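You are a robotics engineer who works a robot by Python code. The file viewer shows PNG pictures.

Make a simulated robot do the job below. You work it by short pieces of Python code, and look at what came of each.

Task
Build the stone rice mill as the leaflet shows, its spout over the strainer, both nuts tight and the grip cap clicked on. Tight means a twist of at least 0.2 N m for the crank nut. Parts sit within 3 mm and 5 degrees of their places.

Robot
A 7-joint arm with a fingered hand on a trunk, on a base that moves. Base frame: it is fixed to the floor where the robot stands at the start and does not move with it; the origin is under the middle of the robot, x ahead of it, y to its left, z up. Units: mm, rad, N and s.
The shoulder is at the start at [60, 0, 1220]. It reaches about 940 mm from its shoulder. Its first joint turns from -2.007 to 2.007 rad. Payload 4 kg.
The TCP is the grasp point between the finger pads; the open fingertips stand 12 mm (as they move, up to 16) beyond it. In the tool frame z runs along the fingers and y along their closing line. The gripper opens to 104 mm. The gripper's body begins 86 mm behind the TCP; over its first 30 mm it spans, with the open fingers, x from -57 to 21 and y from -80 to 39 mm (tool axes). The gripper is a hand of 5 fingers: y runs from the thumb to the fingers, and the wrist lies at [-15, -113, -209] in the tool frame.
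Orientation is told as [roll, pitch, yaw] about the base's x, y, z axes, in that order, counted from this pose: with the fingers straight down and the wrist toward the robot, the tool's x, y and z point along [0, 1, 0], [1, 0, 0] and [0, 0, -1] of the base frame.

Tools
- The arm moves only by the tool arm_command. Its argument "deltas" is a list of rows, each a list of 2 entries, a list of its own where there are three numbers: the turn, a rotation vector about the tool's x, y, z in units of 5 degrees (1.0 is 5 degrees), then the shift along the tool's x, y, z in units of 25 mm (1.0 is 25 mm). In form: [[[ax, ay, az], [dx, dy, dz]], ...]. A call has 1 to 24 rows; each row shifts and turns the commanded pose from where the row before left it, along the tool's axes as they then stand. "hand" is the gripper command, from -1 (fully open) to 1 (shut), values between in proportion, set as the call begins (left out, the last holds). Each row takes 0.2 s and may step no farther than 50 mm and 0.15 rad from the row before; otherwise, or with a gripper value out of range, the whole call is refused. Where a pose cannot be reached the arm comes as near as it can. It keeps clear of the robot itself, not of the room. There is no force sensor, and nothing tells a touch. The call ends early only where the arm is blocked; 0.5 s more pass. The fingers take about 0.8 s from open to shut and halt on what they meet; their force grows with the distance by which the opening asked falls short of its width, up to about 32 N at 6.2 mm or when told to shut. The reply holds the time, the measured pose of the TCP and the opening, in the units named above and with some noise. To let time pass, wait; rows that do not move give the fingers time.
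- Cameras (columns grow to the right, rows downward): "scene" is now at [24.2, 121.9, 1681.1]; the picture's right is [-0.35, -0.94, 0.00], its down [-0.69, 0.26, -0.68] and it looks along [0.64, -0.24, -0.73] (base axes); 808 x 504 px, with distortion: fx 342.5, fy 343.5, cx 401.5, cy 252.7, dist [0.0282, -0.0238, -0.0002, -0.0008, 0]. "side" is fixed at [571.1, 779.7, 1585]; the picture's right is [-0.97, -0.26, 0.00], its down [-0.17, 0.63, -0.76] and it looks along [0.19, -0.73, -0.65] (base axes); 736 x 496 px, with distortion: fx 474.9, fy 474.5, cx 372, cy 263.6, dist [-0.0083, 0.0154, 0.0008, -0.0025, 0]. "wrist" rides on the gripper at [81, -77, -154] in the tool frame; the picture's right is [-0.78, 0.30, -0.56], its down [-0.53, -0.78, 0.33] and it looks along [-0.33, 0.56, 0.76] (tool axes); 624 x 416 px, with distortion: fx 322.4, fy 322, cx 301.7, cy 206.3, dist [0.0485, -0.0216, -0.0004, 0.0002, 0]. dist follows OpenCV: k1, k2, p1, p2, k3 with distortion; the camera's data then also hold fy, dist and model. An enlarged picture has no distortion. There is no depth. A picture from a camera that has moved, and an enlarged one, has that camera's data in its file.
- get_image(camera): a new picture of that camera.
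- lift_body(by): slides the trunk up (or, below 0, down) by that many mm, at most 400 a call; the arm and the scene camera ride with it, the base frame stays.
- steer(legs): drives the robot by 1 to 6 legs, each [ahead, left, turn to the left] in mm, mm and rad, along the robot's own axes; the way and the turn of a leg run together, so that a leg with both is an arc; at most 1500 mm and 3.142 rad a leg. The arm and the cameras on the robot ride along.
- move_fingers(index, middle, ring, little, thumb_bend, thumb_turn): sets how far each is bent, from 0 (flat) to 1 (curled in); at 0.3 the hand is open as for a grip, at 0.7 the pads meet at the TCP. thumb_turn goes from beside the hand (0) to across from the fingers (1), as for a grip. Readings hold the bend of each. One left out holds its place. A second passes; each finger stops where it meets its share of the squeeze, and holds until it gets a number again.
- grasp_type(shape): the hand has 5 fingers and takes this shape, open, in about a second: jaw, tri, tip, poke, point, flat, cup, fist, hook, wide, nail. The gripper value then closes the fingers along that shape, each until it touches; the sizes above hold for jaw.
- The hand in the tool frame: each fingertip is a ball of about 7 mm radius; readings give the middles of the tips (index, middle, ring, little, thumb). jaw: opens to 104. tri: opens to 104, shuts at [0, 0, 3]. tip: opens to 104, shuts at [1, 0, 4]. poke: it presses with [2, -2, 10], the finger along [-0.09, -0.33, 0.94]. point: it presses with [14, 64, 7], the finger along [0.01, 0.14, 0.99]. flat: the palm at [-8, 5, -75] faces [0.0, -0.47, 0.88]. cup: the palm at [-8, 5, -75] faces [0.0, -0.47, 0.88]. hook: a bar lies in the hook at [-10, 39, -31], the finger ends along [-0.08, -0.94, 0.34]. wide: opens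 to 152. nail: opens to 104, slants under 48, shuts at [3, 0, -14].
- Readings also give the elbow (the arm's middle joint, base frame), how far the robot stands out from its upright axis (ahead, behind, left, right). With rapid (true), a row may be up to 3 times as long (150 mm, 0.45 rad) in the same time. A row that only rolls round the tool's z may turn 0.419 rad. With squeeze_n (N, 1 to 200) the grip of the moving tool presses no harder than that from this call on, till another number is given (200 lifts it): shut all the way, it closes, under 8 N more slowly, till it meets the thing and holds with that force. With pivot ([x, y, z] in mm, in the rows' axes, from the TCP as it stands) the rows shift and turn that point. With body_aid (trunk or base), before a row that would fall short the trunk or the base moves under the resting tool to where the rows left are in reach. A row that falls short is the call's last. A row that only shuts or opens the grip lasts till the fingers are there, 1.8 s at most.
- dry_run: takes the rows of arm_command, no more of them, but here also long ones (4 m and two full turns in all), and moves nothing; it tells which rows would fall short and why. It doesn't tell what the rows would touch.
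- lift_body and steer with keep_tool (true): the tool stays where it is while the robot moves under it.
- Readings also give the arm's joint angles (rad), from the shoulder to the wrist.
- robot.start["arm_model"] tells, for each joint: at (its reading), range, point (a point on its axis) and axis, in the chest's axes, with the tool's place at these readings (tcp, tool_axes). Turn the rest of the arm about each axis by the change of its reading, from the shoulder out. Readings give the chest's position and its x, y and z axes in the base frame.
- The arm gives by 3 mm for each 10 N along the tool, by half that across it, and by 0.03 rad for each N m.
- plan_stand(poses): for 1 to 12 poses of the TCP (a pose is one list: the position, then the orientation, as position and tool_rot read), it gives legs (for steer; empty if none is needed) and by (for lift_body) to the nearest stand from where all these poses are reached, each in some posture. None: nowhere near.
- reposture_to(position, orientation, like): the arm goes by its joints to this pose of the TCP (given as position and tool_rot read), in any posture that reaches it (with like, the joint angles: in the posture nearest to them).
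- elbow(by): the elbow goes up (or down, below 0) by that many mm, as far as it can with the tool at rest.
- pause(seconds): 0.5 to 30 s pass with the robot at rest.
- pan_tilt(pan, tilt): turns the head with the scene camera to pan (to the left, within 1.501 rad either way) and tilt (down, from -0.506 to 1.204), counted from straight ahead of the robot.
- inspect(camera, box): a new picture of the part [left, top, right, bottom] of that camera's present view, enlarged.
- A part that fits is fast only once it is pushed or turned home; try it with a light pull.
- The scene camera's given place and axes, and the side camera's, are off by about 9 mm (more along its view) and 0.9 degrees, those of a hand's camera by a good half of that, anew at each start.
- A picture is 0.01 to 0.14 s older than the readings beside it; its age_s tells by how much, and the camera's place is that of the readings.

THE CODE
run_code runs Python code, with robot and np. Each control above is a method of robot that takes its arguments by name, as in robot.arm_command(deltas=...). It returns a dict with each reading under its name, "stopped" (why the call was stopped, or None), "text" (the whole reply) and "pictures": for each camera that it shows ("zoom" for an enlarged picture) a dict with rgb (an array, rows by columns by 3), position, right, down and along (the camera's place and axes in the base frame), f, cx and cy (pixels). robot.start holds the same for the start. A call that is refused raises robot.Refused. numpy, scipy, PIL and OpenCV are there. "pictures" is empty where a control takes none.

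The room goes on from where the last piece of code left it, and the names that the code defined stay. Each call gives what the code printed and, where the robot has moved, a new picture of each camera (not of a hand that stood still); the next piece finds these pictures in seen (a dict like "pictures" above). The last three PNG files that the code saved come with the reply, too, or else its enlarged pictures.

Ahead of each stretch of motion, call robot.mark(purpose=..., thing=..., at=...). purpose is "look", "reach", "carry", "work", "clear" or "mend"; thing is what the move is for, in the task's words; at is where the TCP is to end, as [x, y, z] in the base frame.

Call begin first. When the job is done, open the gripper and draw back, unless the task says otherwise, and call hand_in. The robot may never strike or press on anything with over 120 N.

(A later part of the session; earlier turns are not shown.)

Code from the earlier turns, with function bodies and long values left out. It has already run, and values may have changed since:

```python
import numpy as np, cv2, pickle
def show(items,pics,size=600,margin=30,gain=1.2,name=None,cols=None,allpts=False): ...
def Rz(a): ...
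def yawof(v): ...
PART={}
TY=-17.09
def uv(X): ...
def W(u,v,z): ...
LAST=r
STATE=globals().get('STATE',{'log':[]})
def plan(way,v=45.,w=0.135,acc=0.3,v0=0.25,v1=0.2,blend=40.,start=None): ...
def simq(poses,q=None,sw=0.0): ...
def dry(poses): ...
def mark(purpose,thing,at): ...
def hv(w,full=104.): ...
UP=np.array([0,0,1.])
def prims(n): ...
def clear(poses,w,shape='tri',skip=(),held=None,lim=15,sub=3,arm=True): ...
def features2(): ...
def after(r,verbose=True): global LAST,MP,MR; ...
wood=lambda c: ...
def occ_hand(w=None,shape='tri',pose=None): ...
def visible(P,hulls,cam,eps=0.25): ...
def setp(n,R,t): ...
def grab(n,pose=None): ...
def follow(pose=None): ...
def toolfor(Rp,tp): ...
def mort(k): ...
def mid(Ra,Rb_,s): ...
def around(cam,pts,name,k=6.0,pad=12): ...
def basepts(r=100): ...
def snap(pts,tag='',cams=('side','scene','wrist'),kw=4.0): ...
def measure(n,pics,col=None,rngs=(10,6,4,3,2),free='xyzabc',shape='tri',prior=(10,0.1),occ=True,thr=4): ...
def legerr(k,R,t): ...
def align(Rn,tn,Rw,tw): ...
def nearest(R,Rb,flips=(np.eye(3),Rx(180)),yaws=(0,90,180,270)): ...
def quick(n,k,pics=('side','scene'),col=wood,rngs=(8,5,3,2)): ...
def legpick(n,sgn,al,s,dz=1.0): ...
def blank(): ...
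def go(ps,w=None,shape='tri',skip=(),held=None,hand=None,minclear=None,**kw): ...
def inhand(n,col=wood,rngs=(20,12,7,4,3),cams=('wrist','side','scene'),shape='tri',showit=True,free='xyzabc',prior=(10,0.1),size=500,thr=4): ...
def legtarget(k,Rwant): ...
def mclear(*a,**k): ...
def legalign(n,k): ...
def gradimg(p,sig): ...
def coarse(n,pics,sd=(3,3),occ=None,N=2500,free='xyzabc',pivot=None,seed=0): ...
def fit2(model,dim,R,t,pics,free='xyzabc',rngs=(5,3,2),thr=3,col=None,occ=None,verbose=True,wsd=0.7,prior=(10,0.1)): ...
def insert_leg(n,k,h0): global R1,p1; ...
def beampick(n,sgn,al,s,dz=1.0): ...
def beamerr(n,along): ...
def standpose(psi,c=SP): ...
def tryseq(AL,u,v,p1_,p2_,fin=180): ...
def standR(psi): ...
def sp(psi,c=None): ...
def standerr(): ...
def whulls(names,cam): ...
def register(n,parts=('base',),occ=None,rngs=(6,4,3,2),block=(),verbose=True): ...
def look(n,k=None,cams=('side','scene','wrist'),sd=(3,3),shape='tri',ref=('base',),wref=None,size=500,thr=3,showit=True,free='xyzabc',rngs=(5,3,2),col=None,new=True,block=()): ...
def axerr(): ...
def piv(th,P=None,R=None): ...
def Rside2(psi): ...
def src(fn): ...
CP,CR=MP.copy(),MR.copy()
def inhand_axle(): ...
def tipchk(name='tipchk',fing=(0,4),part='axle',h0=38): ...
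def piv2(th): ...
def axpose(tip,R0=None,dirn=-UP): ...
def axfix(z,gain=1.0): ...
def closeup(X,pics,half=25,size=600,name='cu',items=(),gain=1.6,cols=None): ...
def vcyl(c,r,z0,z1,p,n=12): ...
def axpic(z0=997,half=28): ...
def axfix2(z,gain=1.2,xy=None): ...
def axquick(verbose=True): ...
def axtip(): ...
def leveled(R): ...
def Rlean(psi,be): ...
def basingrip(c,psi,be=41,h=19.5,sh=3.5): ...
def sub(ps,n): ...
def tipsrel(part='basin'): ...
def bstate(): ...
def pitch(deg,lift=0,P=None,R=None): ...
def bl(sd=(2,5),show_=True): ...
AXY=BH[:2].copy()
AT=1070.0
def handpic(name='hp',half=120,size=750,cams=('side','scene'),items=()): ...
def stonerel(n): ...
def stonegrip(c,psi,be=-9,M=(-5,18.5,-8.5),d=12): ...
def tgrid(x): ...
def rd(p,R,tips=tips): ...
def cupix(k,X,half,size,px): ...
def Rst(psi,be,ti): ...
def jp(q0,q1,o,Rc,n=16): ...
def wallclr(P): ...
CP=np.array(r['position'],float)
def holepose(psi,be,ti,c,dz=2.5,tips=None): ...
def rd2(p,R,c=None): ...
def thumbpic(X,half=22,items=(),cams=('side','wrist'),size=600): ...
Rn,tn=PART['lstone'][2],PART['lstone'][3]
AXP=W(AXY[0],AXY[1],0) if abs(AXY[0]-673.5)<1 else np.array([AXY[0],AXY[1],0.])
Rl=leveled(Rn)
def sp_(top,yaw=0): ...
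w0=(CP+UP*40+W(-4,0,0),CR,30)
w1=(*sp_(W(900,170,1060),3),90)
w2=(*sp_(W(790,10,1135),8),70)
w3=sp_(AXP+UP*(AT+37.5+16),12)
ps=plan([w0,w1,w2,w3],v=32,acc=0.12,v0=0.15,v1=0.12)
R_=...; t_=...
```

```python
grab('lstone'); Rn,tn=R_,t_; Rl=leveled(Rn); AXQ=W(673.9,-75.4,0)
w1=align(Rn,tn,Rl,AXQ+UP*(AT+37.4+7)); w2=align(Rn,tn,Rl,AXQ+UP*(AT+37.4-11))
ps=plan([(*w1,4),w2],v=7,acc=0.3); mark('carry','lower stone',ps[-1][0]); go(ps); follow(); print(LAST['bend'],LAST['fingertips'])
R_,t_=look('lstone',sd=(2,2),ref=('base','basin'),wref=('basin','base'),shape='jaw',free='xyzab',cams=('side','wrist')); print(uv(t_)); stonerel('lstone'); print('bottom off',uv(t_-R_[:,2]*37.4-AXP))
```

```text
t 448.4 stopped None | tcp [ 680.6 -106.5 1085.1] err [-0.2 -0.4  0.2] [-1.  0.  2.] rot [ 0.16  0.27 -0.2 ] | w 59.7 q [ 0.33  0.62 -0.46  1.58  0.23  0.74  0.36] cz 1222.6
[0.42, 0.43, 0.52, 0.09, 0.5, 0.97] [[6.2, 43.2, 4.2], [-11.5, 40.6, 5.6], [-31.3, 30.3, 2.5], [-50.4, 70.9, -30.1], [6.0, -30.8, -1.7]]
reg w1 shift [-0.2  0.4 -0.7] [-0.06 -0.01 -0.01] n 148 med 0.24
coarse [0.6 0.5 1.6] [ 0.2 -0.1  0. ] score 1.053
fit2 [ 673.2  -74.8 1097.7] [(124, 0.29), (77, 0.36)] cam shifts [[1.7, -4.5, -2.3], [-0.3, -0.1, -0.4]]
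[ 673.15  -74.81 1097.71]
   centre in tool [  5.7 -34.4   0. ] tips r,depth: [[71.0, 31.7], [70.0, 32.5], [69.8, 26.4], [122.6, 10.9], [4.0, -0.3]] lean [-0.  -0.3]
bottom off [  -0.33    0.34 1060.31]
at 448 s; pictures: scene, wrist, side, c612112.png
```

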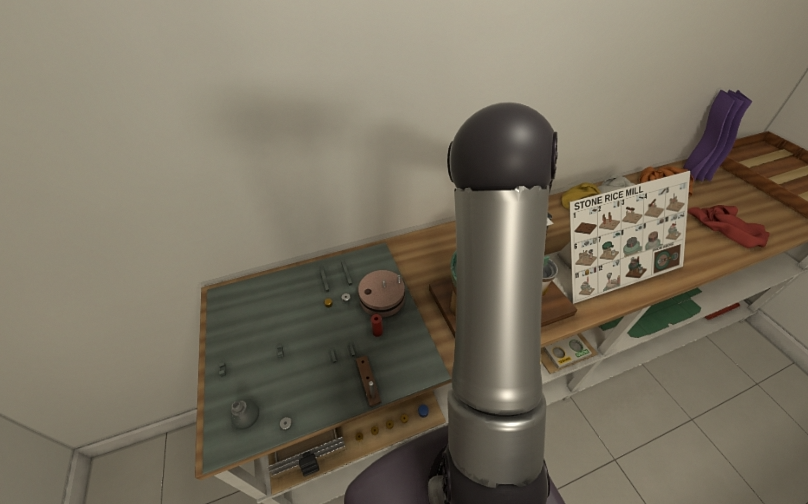

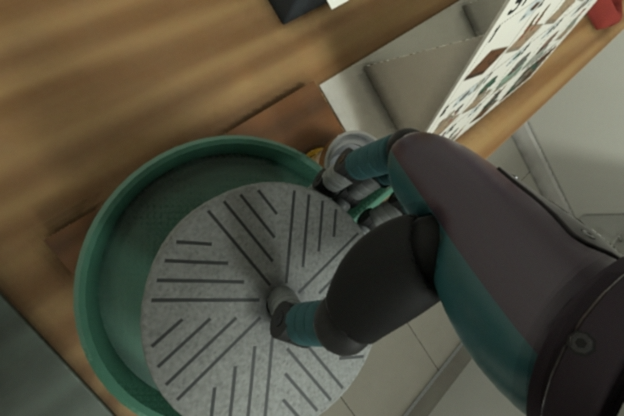

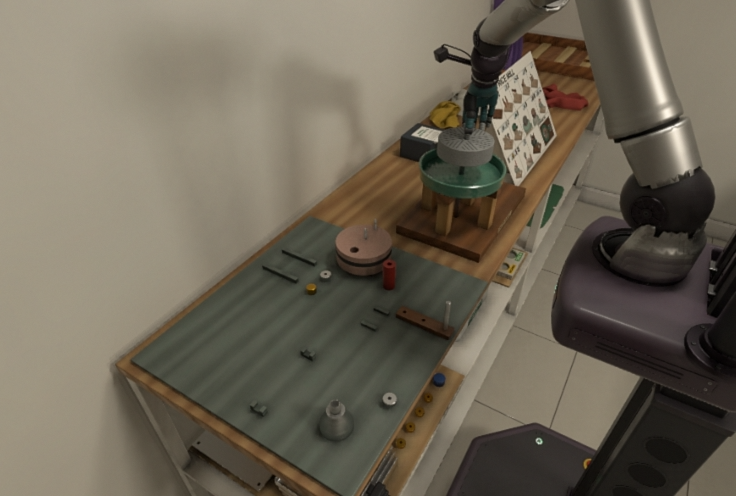

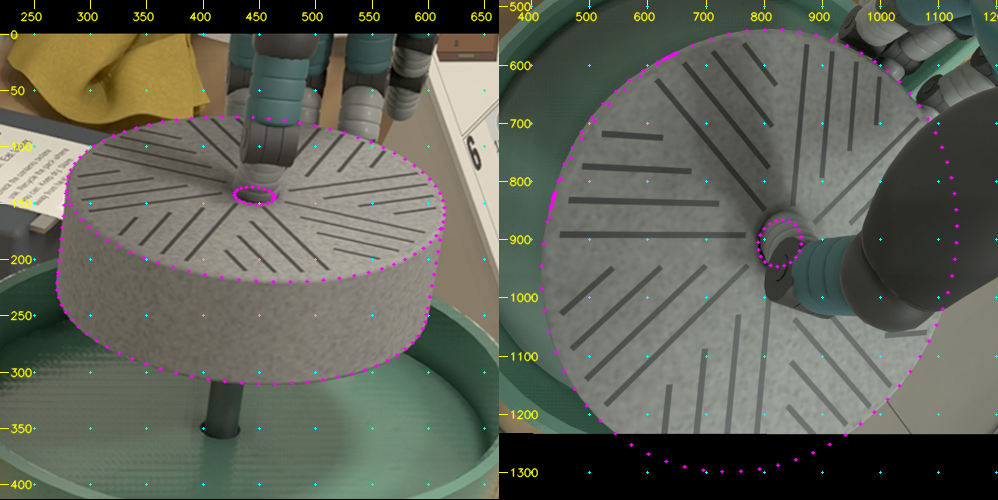

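```python
ps=plan([(CP+W(0.3,-0.2,-18),CR)],v=7); mark('carry','lower stone',ps[-1][0]); go(ps); follow(); print(uv(PART['lstone'][3]),LAST['fingertips'])
mark('clear','lower stone',CP)
after(robot.move_fingers(index=0.43,middle=0.445,ring=0.51,thumb_bend=0.48)); print(LAST['bend'],LAST['fingertips'])
STATE['held']=None; setp('lstone',np.eye(3),AXP+UP*1043)
R_,t_=look('lstone',sd=(3,2),ref=('base',),shape='jaw',free='xyzab',cams=('side','wrist')); print(uv(t_)); stonerel('lstone')
```

```text
t 449.8 stopped None | tcp [ 681.4 -107.7 1067. ] err [ 0.3 -1.4  0.1] [-1.  -0.2 -0. ] rot [ 0.15  0.27 -0.16] | w 59.7 q [ 0.35  0.65 -0.45  1.59  0.24  0.7   0.35] cz 1222.5
[ 673.45  -76.51 1078.06] [[6.2, 43.2, 4.2], [-11.5, 40.6, 5.6], [-31.3, 30.3, 2.5], [-50.4, 70.9, -30.1], [6.0, -30.8, -1.7]]
t 451.0 stopped None | tcp [ 680.2 -106.9 1067.3] err [-0.8 -0.6  0.4] [-2.1  0.9  0.7] rot [-0.15  0.27 -0.12] | w 64.6 q [ 0.34  0.65 -0.45  1.59  0.24  0.7   0.35] cz 1222.5
[0.43, 0.44, 0.51, 0.09, 0.48, 0.97] [[6.4, 42.1, 4.2], [-11.3, 41.2, 3.5], [-27.5, 31.8, 1.4], [-50.4, 70.9, -30.1], [4.4, -37.4, 3.1]]
coarse [-0.7 -1.   1. ] [-0.  -0.1  0. ] score 1.2
fit2 [ 672.9  -75.8 1043.9] [(123, 0.32), (101, 0.32)] cam shifts [[1.9, -5.4, -3.0], [-0.1, 0.0, -0.2]]
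[ 672.88  -75.76 1043.86]
   centre in tool [  4.7 -21.1  33.3] tips r,depth: [[69.4, -4.3], [70.7, -4.8], [68.9, -9.8], [122.1, -24.4], [4.4, -34.0]] lean [-0.1  0.3]
at 451 s; pictures: scene, wrist, side, c612496.png
```

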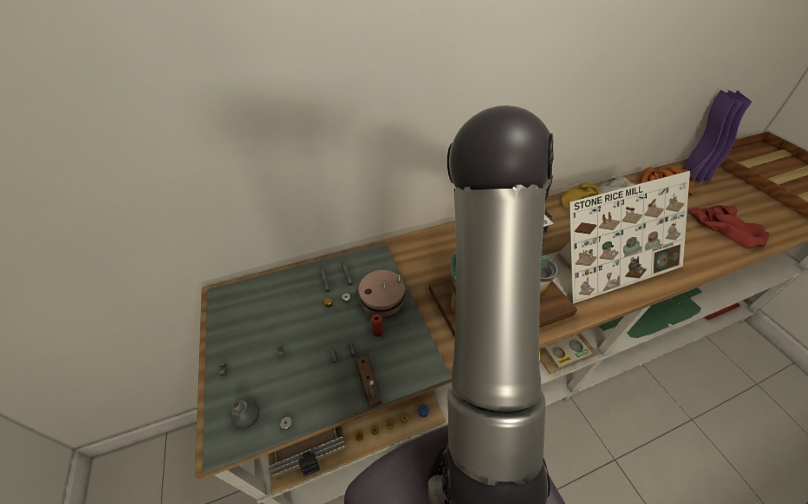

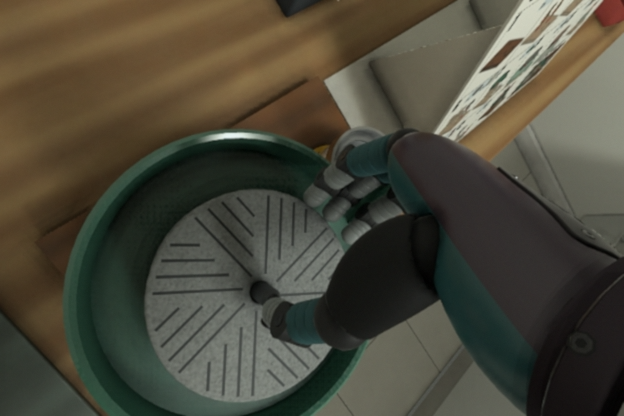

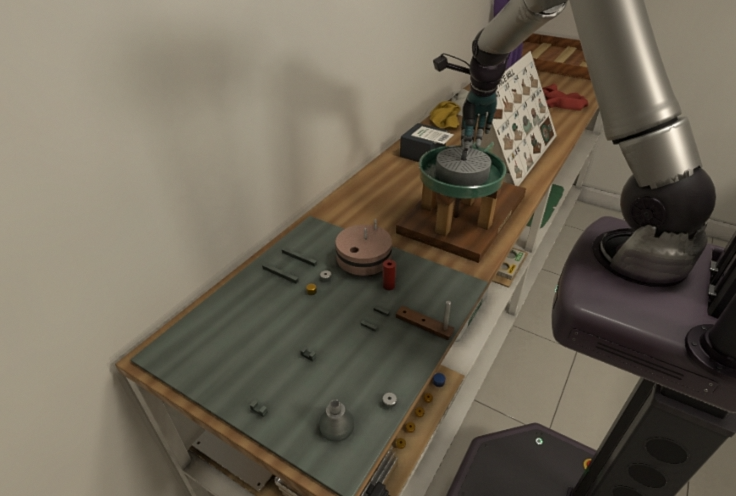

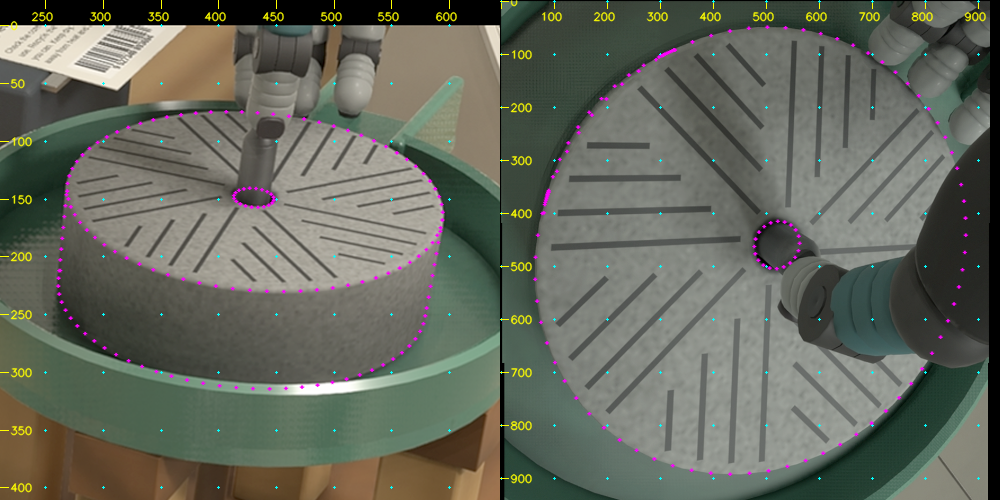

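```python
ps=plan([(CP+UP*38+W(4,6,0),CR)],v=25); mark('clear','lower stone',ps[-1][0]); go(ps)
after(robot.grasp_type(shape='nail'))
m_,d_,Ru,tu=PART['ustone']; print(uv(tu),yawof(Ru)-TY,d_)
FH=tu+Ru@[d_['xf'],0,0]
tp=np.array([[7,76,-6],[-11,79,-1],[-29,76,-6],[-50,75,-35],[0.5,-38,-6.]])
RG=Rst(-81,-15,-4); ph=FH+UP*105-RG@tp[4]
ps=plan([(CP+W(40,110,10),mid(CR,RG,0.5),70),(ph,RG)],v=40); clear(ps,60,'nail',lim=25); mark('reach','upper stone',ph); go(ps,hand=hv(60,102)); print(LAST['fingertips'])
after(robot.move_fingers(index=0.16,middle=0.17,ring=0.17,little=0.05)); print(LAST['bend'],LAST['fingertips'])
R_,t_=look('ustone',sd=(3,3),ref=('base',),shape='jaw',free='xyzc',size=620); print(uv(t_),yawof(R_)-TY)
```

```text
t 452.6 stopped None | tcp [ 683.5 -100.5 1106.8] err [-1.5 -0.2  1.9] [-1.9  0.3  1.1] rot [-0.13  0.15 -0.19] | w 64.4 q [ 0.3   0.59 -0.48  1.56  0.21  0.79  0.38] cz 1222.5
t 453.5 stopped None | tcp [ 683.5 -100.5 1106.8] err [-1.5 -0.2  1.9] [-1.9  0.2  1.2] rot [-0.13  0.15 -0.19] | w 101.6 q [ 0.31  0.59 -0.48  1.56  0.21  0.79  0.38] cz 1222.5
[795.73 189.08 920.09] [-89.75   0.25  17.09] {'h': np.float64(49.25792986013823), 'r': np.float64(64.51597805960752), 'rf': np.float64(10.37228737253208), 'xf': np.float64(-39.69982942258143), 'x1': np.float64(8.31682404936896), 'x2': np.float64(51.99610123658529), 'hs': 30, 'rs': 3}
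clear: all > 25 of 11
t 456.9 stopped None | tcp [ 802.5  191.7 1009.2] err [ 1.5 -2.4 -0.3] [-0.6 -0.7  0.2] rot [-0.02 -0.15  0.06] | w 61.1 q [-0.5   0.87 -0.65  1.54  0.15  0.75  1.41] cz 1220.9
[[-0.2, 38.1, -4.0], [-9.0, -3.4, -47.0], [-24.6, -6.8, -54.4], [-36.3, -7.5, -62.0], [0.2, -37.0, -5.7]]
t 458.4 stopped None | tcp [ 802.5  191.5 1009.2] err [ 1.5 -2.6 -0.3] [-0.6 -0.8  0.1] rot [-0.02 -0.15  0.05] | w 90.1 q [-0.49  0.87 -0.65  1.54  0.15  0.75  1.41] cz 1220.9
[0.27, 0.66, 0.72, 0.75, 0.38, 1.0] [[8.2, 66.3, -2.3], [-10.7, 24.1, -11.8], [-27.0, 16.6, -19.5], [-40.2, 9.8, -30.8], [0.3, -39.0, -5.0]]
coarse [-0.8 -5.6 -1.3] [0.  0.  0.1] score 1.233
fit2 [794.5 184.  919.6] [(203, 0.24), (50, 0.35), (164, 0.41)] cam shifts [[2.5, -3.6, -3.2], [-2.1, 0.3, 2.5], [-0.6, 0.5, -1.1]]
[794.5  184.   919.61] [-89.87   0.13  17.09]
at 458 s; pictures: scene, wrist, side, c613664.png
```

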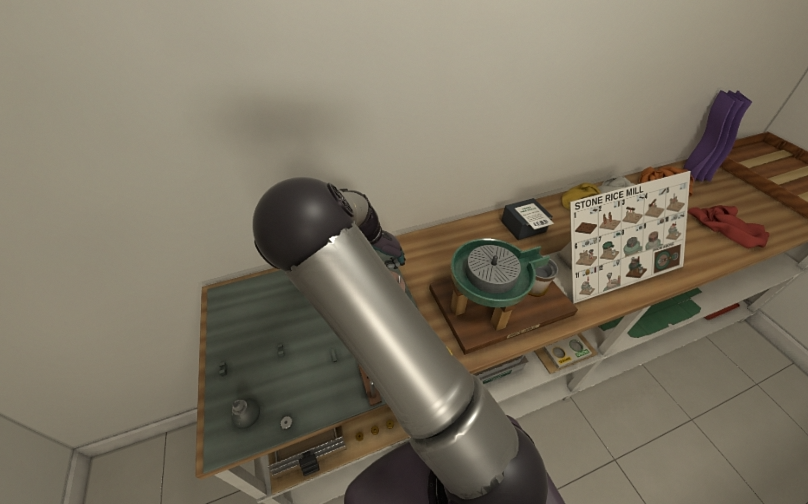

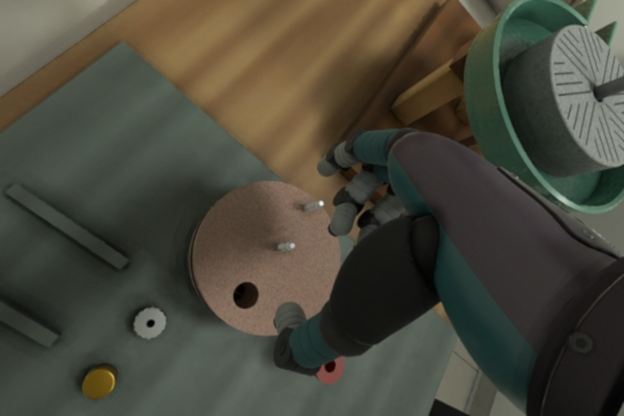

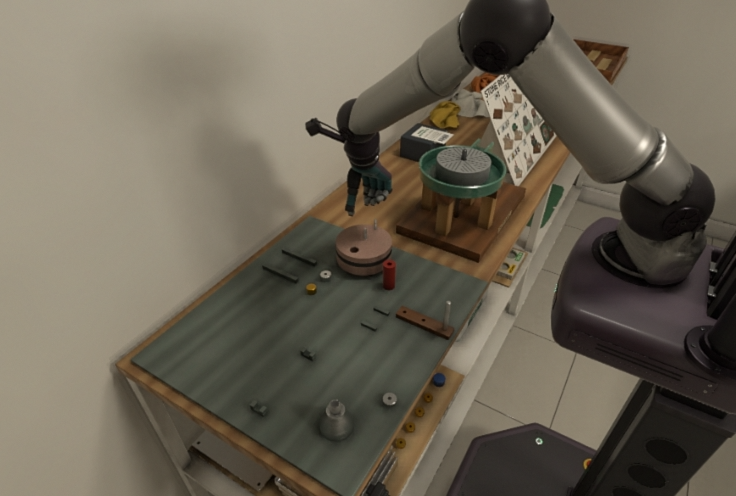

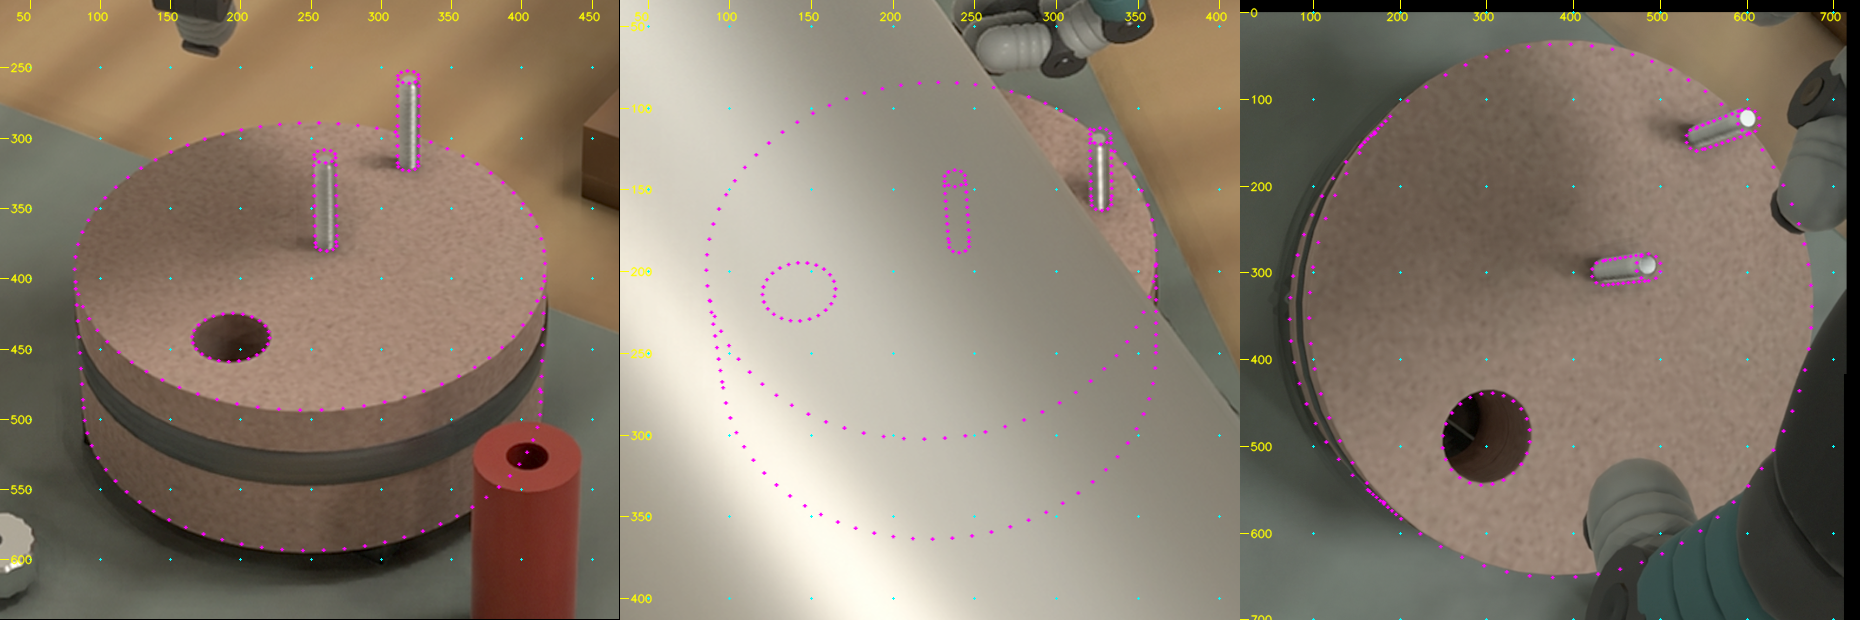

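```python
m_,d_,Ru,tu=PART['ustone']; FH=tu+Ru@[d_['xf'],0,0]
for n in ('crank','grip','nutA','nutB','cap','funnel'): setp(n,PART[n][2],PART[n][3]+W(-1,-5,0))
tp[4]=LAST['fingertips'][4]; err=MP-CP
ph=FH+UP*80-RG@tp[4]-err
ps=[(CP+(ph-CP)*s,RG) for s in np.linspace(0,1,13)[1:]]; mark('reach','upper stone',ph); go(ps); print(LAST['bend'],LAST['fingertips'])
tips=np.array(LAST['fingertips'])
def ru(p,R,tips_=None):
    m_,d_,Ru,tu=PART['ustone']; L=((tips if tips_ is None else tips_)@R.T+p-tu)@Ru; return np.c_[np.hypot(L[:,0],L[:,1]),-L[:,2],np.degrees(np.arctan2(L[:,1],L[:,0]))].round(1).tolist()
for psi,be,ti in((-81,-15,-4),(-81,-12,-2),(-83,-13,0)):
    R=Rst(psi,be,ti); p=FH+Ru[:,0]*2-UP*4-R@tips[4]; print(psi,be,ti,ru(p,R)); clear([(p,R)],110,'jaw',lim=22)
```

```text
t 461.5 stopped None | tcp [799.5 189.9 984.5] err [ 0.9 -0.5 -0.5] [ 1.3  0.8 -0.1] rot [ 0.11 -0.05  0.05] | w 101.7 q [-0.48  0.91 -0.63  1.56  0.17  0.69  1.41] cz 1220.9
[0.17, 0.17, 0.17, 0.04, 0.16, 1.0] [[8.8, 77.5, -7.8], [-10.9, 81.7, -1.0], [-29.8, 77.6, -6.5], [-51.2, 73.8, -32.9], [0.3, -39.0, -5.0]]
-81 -15 -4 [[77.5, 30.9, 19.4], [78.3, 39.8, 5.1], [79.1, 34.8, -9.0], [91.3, 9.8, -22.5], [37.7, 4.0, 180.0]]
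clear: ustone/index -18.1@0, ustone/middle -14.2@0, ustone/thumb -10.7@0, ustone/ring -9.6@0, ustone/little -0.2@0, mat/middle 14.7@0, ustone/palm 15.1@0, mat/index 16.8@0, mat/ring 17.4@0, table/middle 21.5@0 of 1
-81 -12 -2 [[78.6, 25.2, 19.3], [80.1, 33.4, 5.1], [80.7, 27.8, -8.7], [91.3, 1.9, -21.8], [37.7, 4.0, 180.0]]
clear: ustone/index -17.6@0, ustone/middle -12.3@0, ustone/thumb -10.8@0, ustone/ring -7.8@0, ustone/little 0.4@0, mat/middle 20.0@0, ustone/palm 20.4@0, mat/index 21.6@0 of 1
-83 -13 0 [[77.8, 27.5, 16.5], [79.6, 35.0, 2.0], [80.7, 28.8, -11.6], [91.7, 2.2, -24.0], [37.7, 4.0, 180.0]]
clear: ustone/index -18.2@0, ustone/middle -12.8@0, ustone/thumb -10.7@0, ustone/ring -7.7@0, ustone/little 0.7@0, mat/middle 18.7@0, ustone/palm 19.2@0, mat/index 19.7@0 of 1
at 461 s; pictures: scene, wrist, side
```

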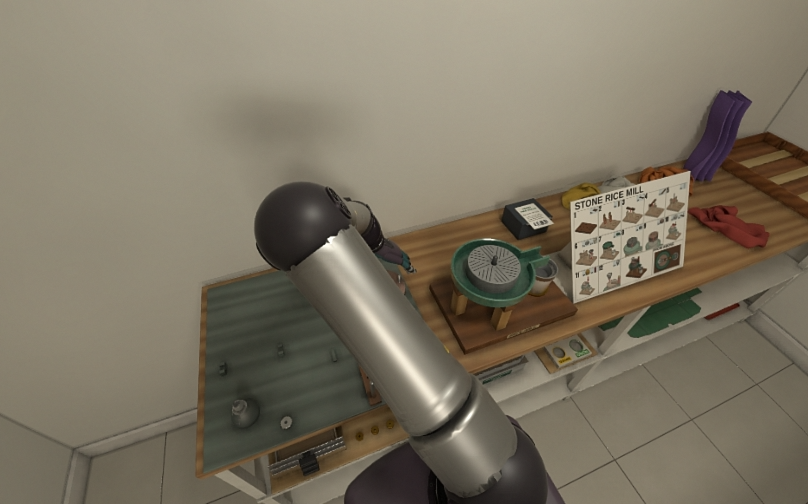

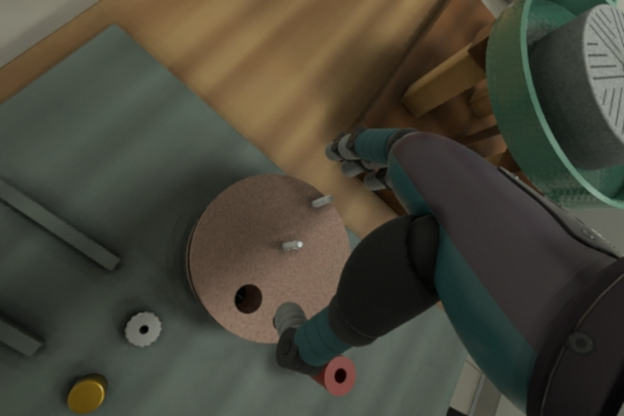

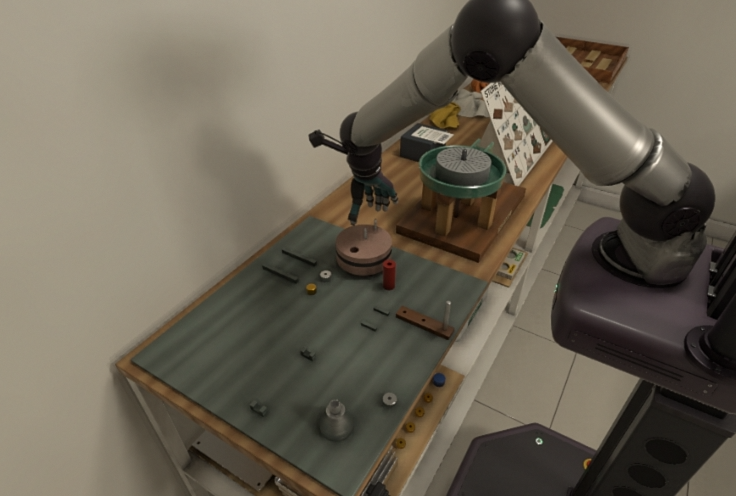

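```python
RG=Rst(-85.5,-3.5,0); pG=FH+Ru[:,0]*2.3-UP*5.5-RG@tips[4]; print(ru(pG,RG)); err=MP-CP
ps=plan([(pG+UP*50-err,RG,15),(pG+UP*17-err,RG)],v=16); mark('reach','upper stone',pG); go(ps); tips=np.array(LAST['fingertips'])
R_,t_=look('ustone',sd=(2,2),ref=None,shape='wide',free='xyzc',cams=('side','wrist'),showit=False); m_,d_,Ru,tu=PART['ustone']; FH=tu+Ru@[d_['xf'],0,0]
print(uv(tu),ru(MP,MR),uv(tips[4]@MR.T+MP-FH)); thumbpic(FH+UP*5,items=['ustone'],half=28)
```

```text
[[80.0, 9.8, 12.5], [83.4, 16.9, -1.4], [83.7, 11.1, -14.6], [91.1, -15.5, -27.9], [37.4, 5.5, 180.0]]
t 463.1 stopped None | tcp [797.8 182.9 924.4] err [ 1.6 -0.4  0.2] [1.2 0.4 0.4] rot [-0.12 -0.02  0.13] | w 101.6 q [-0.6   1.16 -0.73  1.46  0.12  0.75  1.63] cz 1220.9
coarse [ 0.1  0.2 -0.3] [ 0.   0.  -0.3] score 0.965
fit2 [794.3 184.  919.2] [(165, 0.25), (131, 0.38)] cam shifts [[2.3, -3.5, -3.2], [-0.6, -0.5, -0.9]]
[794.31 184.02 919.23] [[80.1, -8.4, 13.4], [83.3, -1.4, -0.5], [83.5, -7.1, -13.8], [90.6, -33.7, -27.2], [37.5, -12.5, 178.9]] [ 0.69 -2.25 12.5 ]
at 463 s; pictures: scene, wrist, side, tp.png
```

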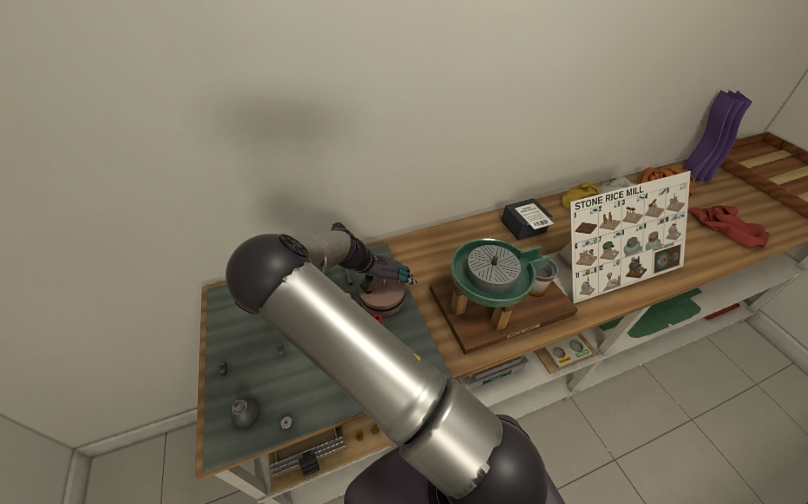

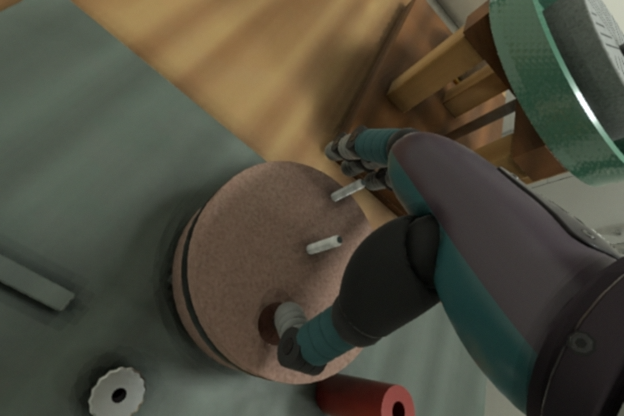

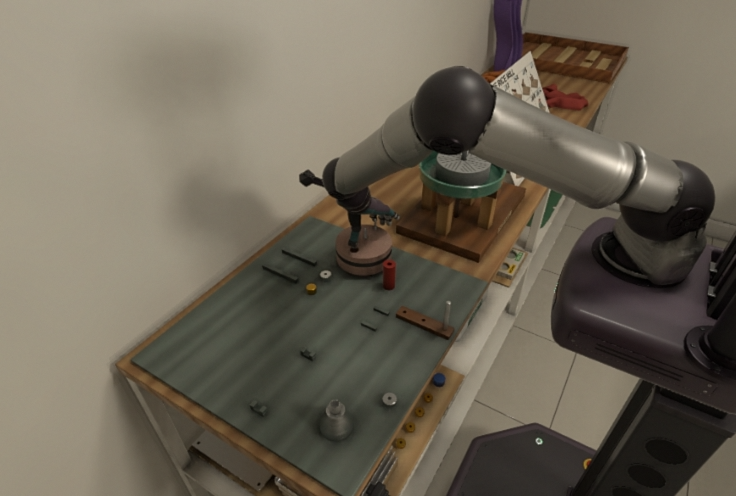

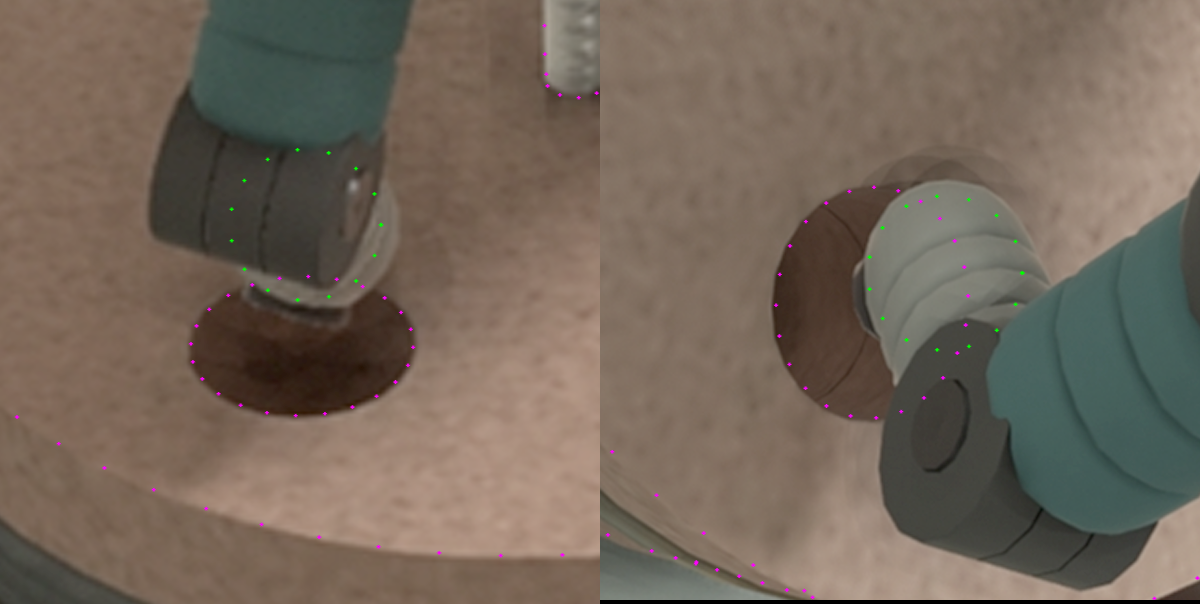

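```python
ps=plan([(CP+W(-0.6,0.3,-18.5),CR)],v=8); mark('reach','upper stone',ps[-1][0]); go(ps); tips=np.array(LAST['fingertips']); print(ru(MP,MR))
after(robot.move_fingers(index=0.37,middle=0.37,ring=0.4,thumb_bend=0.7)); tips=np.array(LAST['fingertips']); print(LAST['bend'],tips.tolist())
def ustate(show_=False,ref=None,**k):
    global tips
    tips=np.array(LAST['fingertips'])
    R_,t_=look('ustone',sd=(3,2),ref=ref,shape='wide',free='xyzabc',cams=k.pop('cams',('side','wrist')),showit=show_,**k); print('top',uv(t_).round(1),'lean',np.degrees(uv(R_[:,2])[:2]).round(1),'yaw',(yawof(R_)-TY)[0].round(1),ru(MP,MR)); return R_,t_
ustate(); handpic(half=85,size=800,cams=('side','scene'))
```

```text
t 464.5 stopped None | tcp [794.8 181.5 906.8] err [-0.9 -2.2  1.1] [-0.3 -1.5  2. ] rot [ 0.11 -0.04  0.17] | w 101.6 q [-0.59  1.19 -0.72  1.45  0.13  0.73  1.64] cz 1221.0
[[80.9, 9.5, 11.1], [84.8, 16.6, -2.5], [85.6, 10.8, -15.5], [93.4, -15.7, -28.4], [36.1, 5.0, -176.2]]
t 465.9 stopped None | tcp [797.3 181.6 909.8] err [ 1.7 -2.1  4.1] [ 1.5 -1.8  3.1] rot [ 0.54 -0.13  0.15] | w 97.6 q [-0.58  1.18 -0.72  1.45  0.13  0.73  1.63] cz 1221.0
[0.25, 0.3, 0.33, 0.04, 0.32, 1.0] [[7.7, 65.1, -0.1], [-10.9, 60.6, 4.4], [-27.9, 57.1, -0.7], [-51.2, 73.8, -32.9], [-13.4, -45.2, 2.6]]
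coarse [-6.9  7.1  0.5] [0.2 0.  0.8] score 0.81
fit2 [787.1 191.  919.7] [(153, 0.22), (115, 0.25)] cam shifts [[1.8, -2.7, -2.5], [-0.4, -0.2, -0.7]]
top [787.1 191.  919.7] lean [-0.  -0.1] yaw -88.9 [[77.2, 14.3, 16.4], [70.5, 18.5, 2.4], [69.8, 13.2, -11.8], [95.8, -17.7, -22.3], [35.2, 9.5, -169.9]]
at 466 s; pictures: scene, wrist, side, hp.png
```

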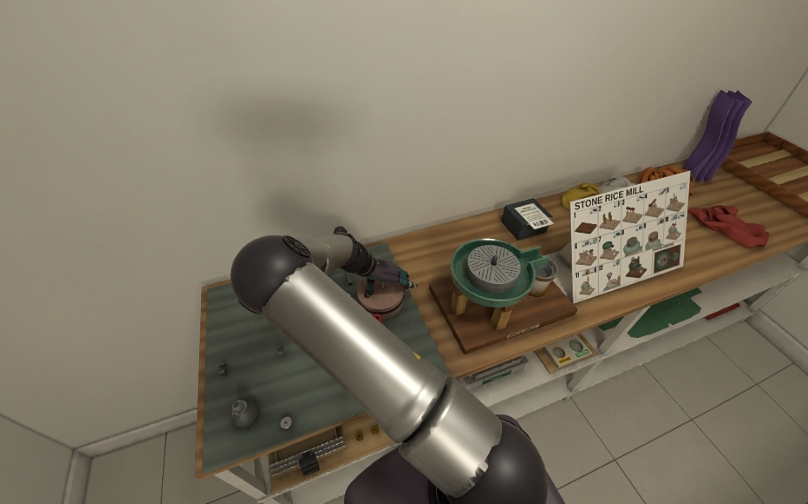

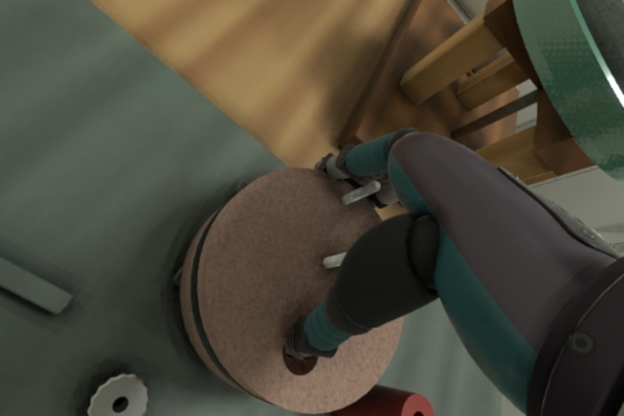

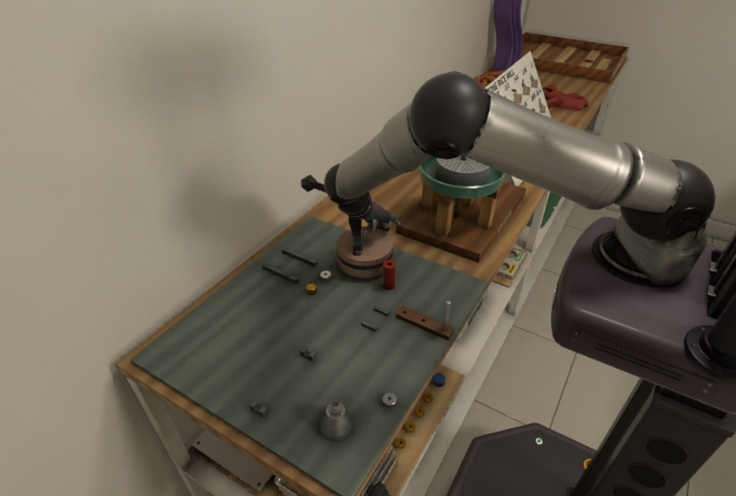

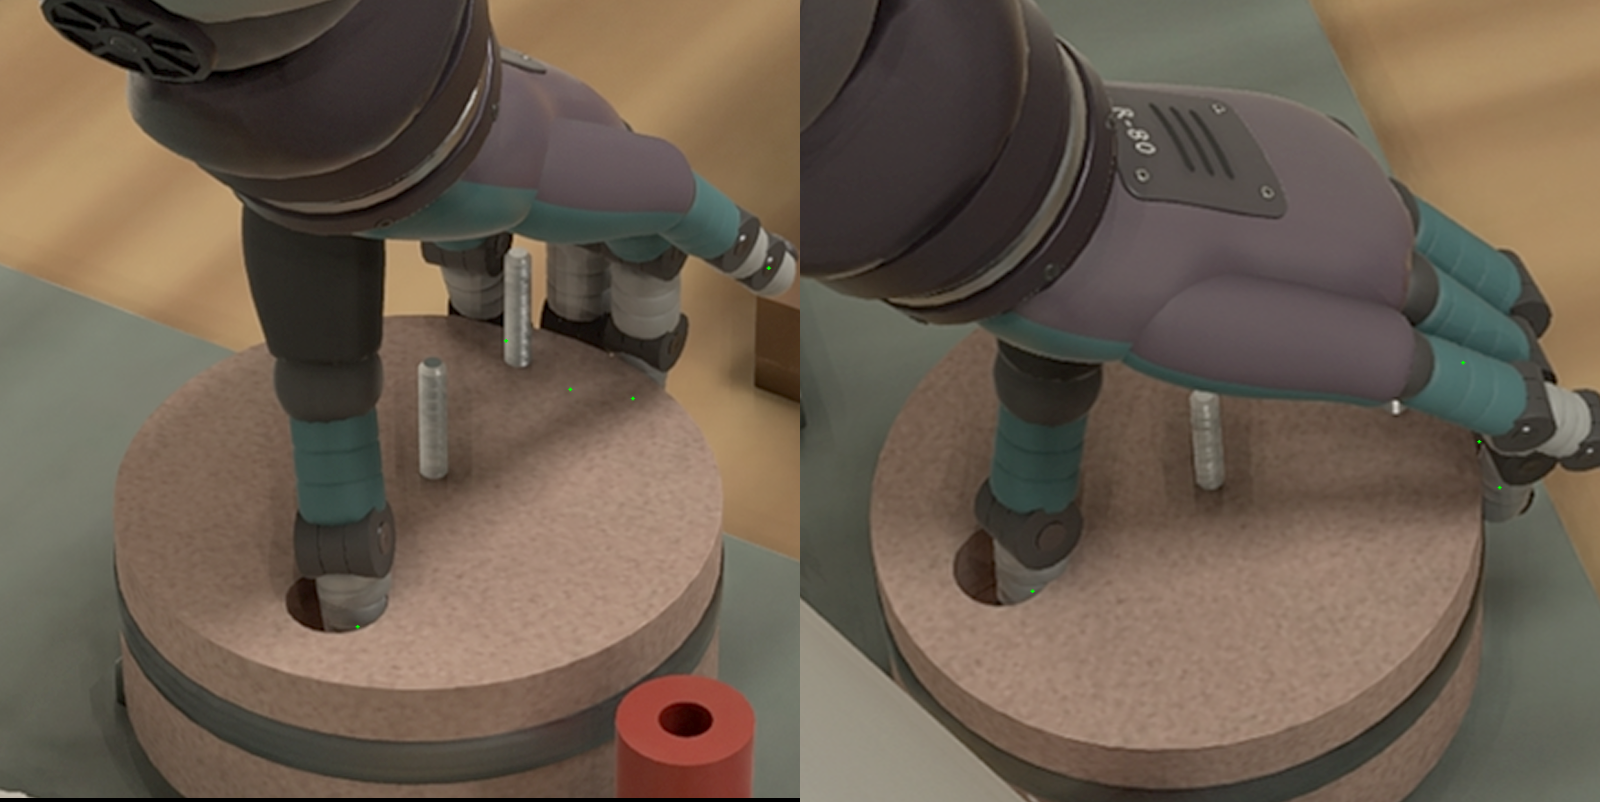

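```python
grab('ustone'); mark('carry','upper stone',CP+UP*14)
ps=[(CP+W(1,-1,4)*s,CR) for s in (0.25,0.5,0.75,1,1)]; go(ps); follow(); print(LAST['bend'],LAST['fingertips']); ustate(); grab('ustone')
ps=[(CP+UP*10*s,CR) for s in (0.15,0.35,0.6,0.85,1)]; go(ps); follow(); print(LAST['bend'],LAST['fingertips']); ustate(); handpic(half=85,size=800,cams=('side','scene'))
```

```text
t 467.0 stopped None | tcp [796.4 179.9 911.2] err [-0.3 -2.8  1.5] [ 0.5 -1.9 -0. ] rot [0.63 0.07 0.65] | w 97.2 q [-0.58  1.18 -0.71  1.46  0.13  0.72  1.62] cz 1220.8
[0.25, 0.3, 0.33, 0.04, 0.32, 1.0] [[7.7, 65.1, -0.1], [-10.9, 60.6, 4.4], [-27.9, 57.1, -0.7], [-51.2, 73.8, -32.9], [-12.2, -44.5, 2.9]]
coarse [ 1.6  0.7 -2.2] [-0.8  0.   5.5] score 0.926
fit2 [787.5 190.2 919.5] [(170, 0.3), (134, 0.32)] cam shifts [[2.3, -3.7, -3.2], [-0.0, 0.6, -1.3]]
top [787.5 190.2 919.5] lean [-0.2  0.2] yaw -82.9 [[77.5, 13.2, 9.7], [71.2, 17.3, -4.3], [70.9, 11.9, -18.3], [97.2, -19.0, -28.3], [33.8, 7.9, -174.6]]
t 468.2 stopped None | tcp [794.8 183.5 914.7] err [-1.9  0.8 -5. ] [-3.3  0.7 -5.7] rot [-0.23 -0.08  0.23] | w 94.0 q [-0.6   1.17 -0.73  1.47  0.12  0.73  1.64] cz 1220.8
[0.26, 0.29, 0.33, 0.04, 0.34, 1.0] [[7.9, 63.5, 1.2], [-10.9, 60.6, 4.4], [-29.0, 56.2, -0.1], [-51.2, 73.8, -32.9], [-6.8, -43.2, 5.3]]
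coarse [ 2.9 -1.3 -3. ] [ 1.  -0.  -2.6] score 0.977
fit2 [788.7 192.4 919.7] [(161, 0.3), (132, 0.33)] cam shifts [[1.7, -2.6, -2.4], [-0.6, -0.4, -0.9]]
top [788.7 192.4 919.7] lean [-0.1  0.1] yaw -86.2 [[73.9, 10.0, 11.3], [69.8, 13.0, -3.6], [69.6, 8.2, -18.9], [96.5, -23.5, -27.4], [34.1, 7.8, -176.7]]
at 468 s; pictures: scene, wrist, side, hp.png
```

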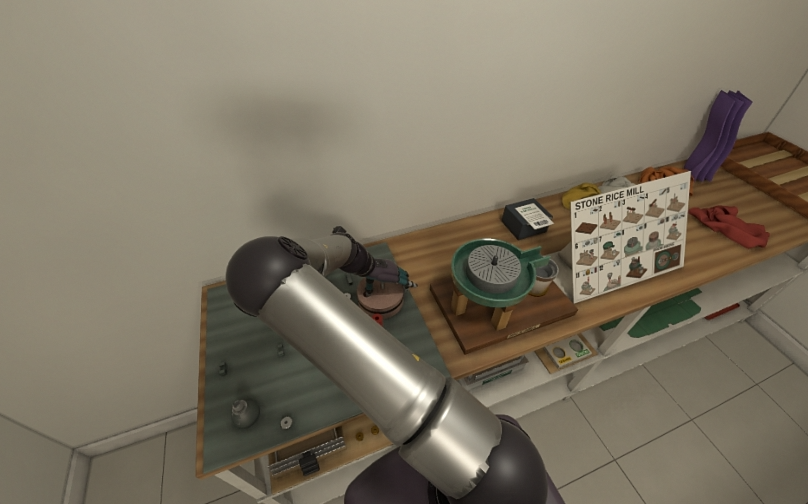

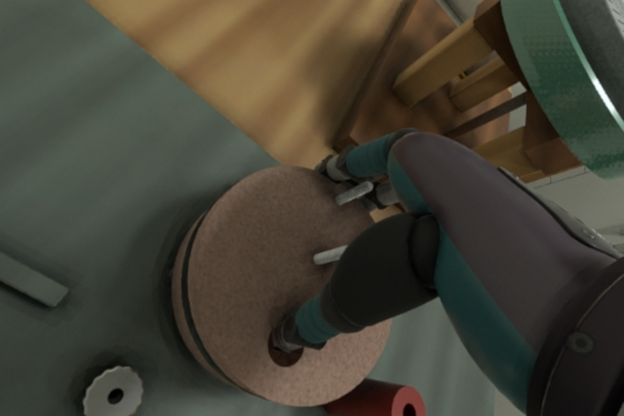

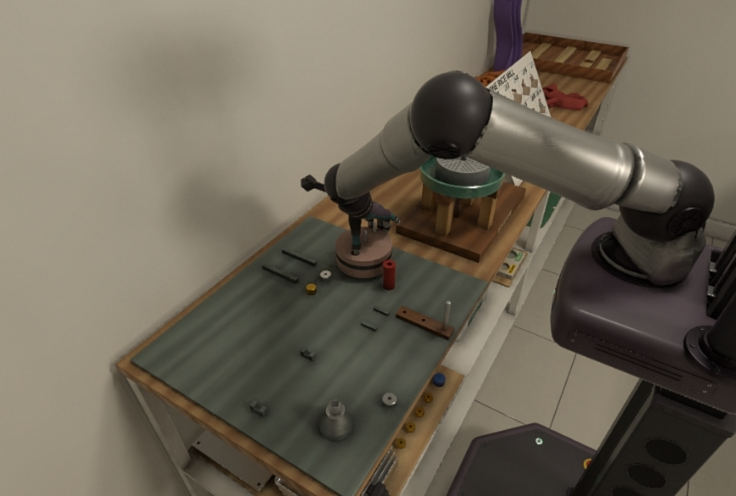

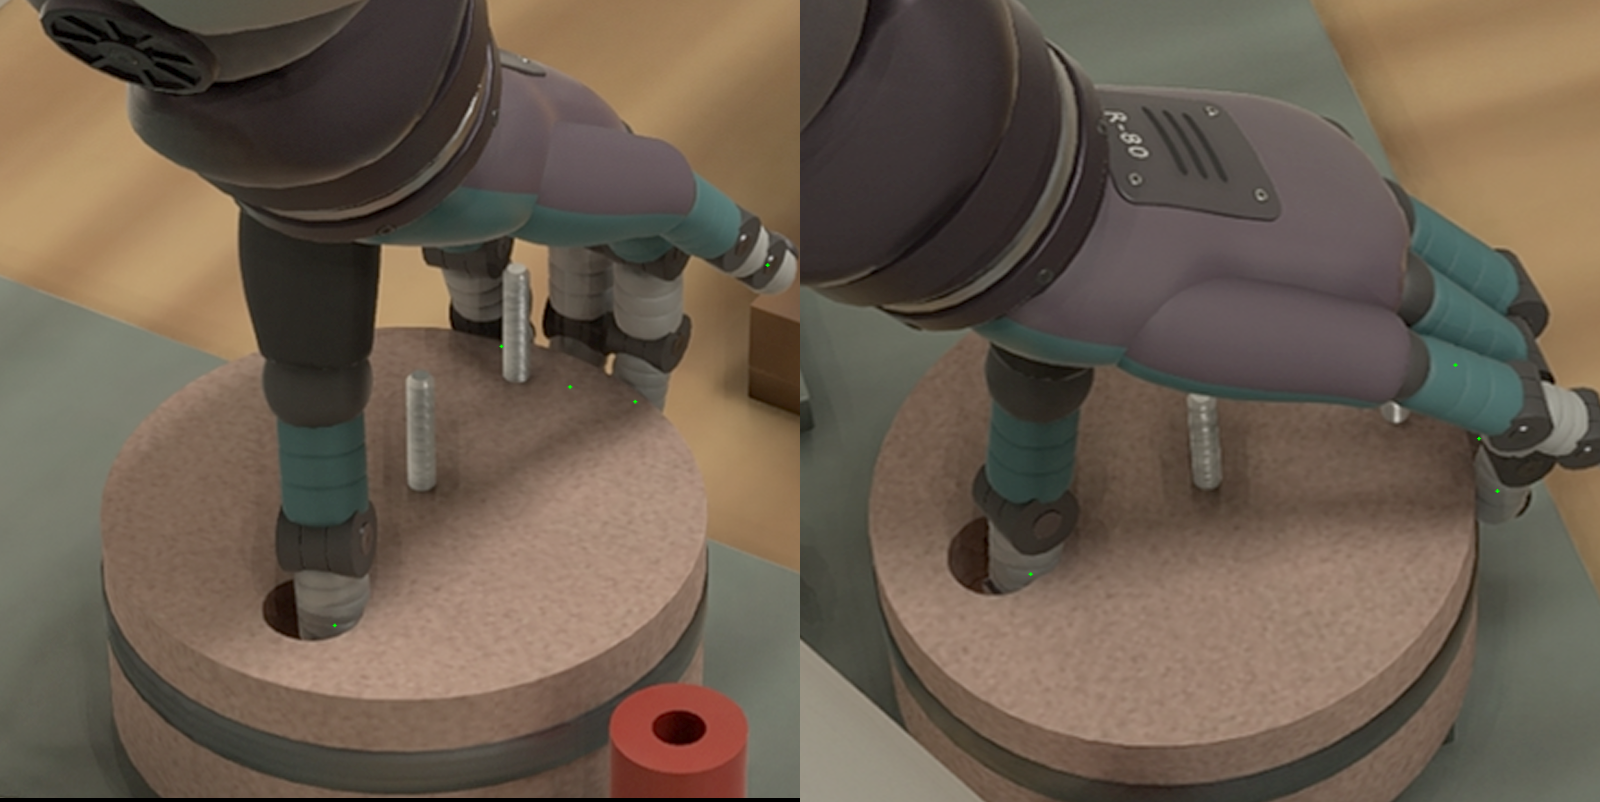

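```python
grab('ustone'); ps=[(CP+UP*8*s,CR) for s in (0.2,0.5,0.8,1)]; go(ps); follow(); print(LAST['bend'],LAST['fingertips']); ustate(); handpic(half=85,size=800,cams=('side','scene'))
```

```text
t 469.7 stopped None | tcp [797.  179.4 934.2] err [ 0.3 -3.2  6.5] [ 0.1 -2.8  5.3] rot [-0.46 -0.24  0.08] | w 52.4 q [-0.6   1.14 -0.74  1.47  0.11  0.75  1.62] cz 1220.5
[0.34, 0.36, 0.41, 0.04, 0.71, 1.0] [[6.8, 52.4, 4.4], [-11.3, 51.2, 4.7], [-27.0, 45.4, 1.4], [-51.2, 73.8, -32.9], [-2.3, -14.1, 4.7]]
coarse [2.5 2.7 2.7] [1.8 1.  0.7] score 0.481
fit2 [793.  190.7 941.2] [(102, 0.39), (55, 0.4)] cam shifts [[-0.1, 0.2, 0.1], [-0.5, -0.5, -0.6]]
top [793.  190.7 941.2] lean [ 1.2 -1.5] yaw -84.3 [[64.8, 12.2, 7.8], [63.4, 12.8, -8.4], [61.9, 9.7, -23.7], [99.1, -23.4, -30.5], [2.6, 11.1, 157.7]]
at 470 s; pictures: scene, wrist, side, hp.png
```

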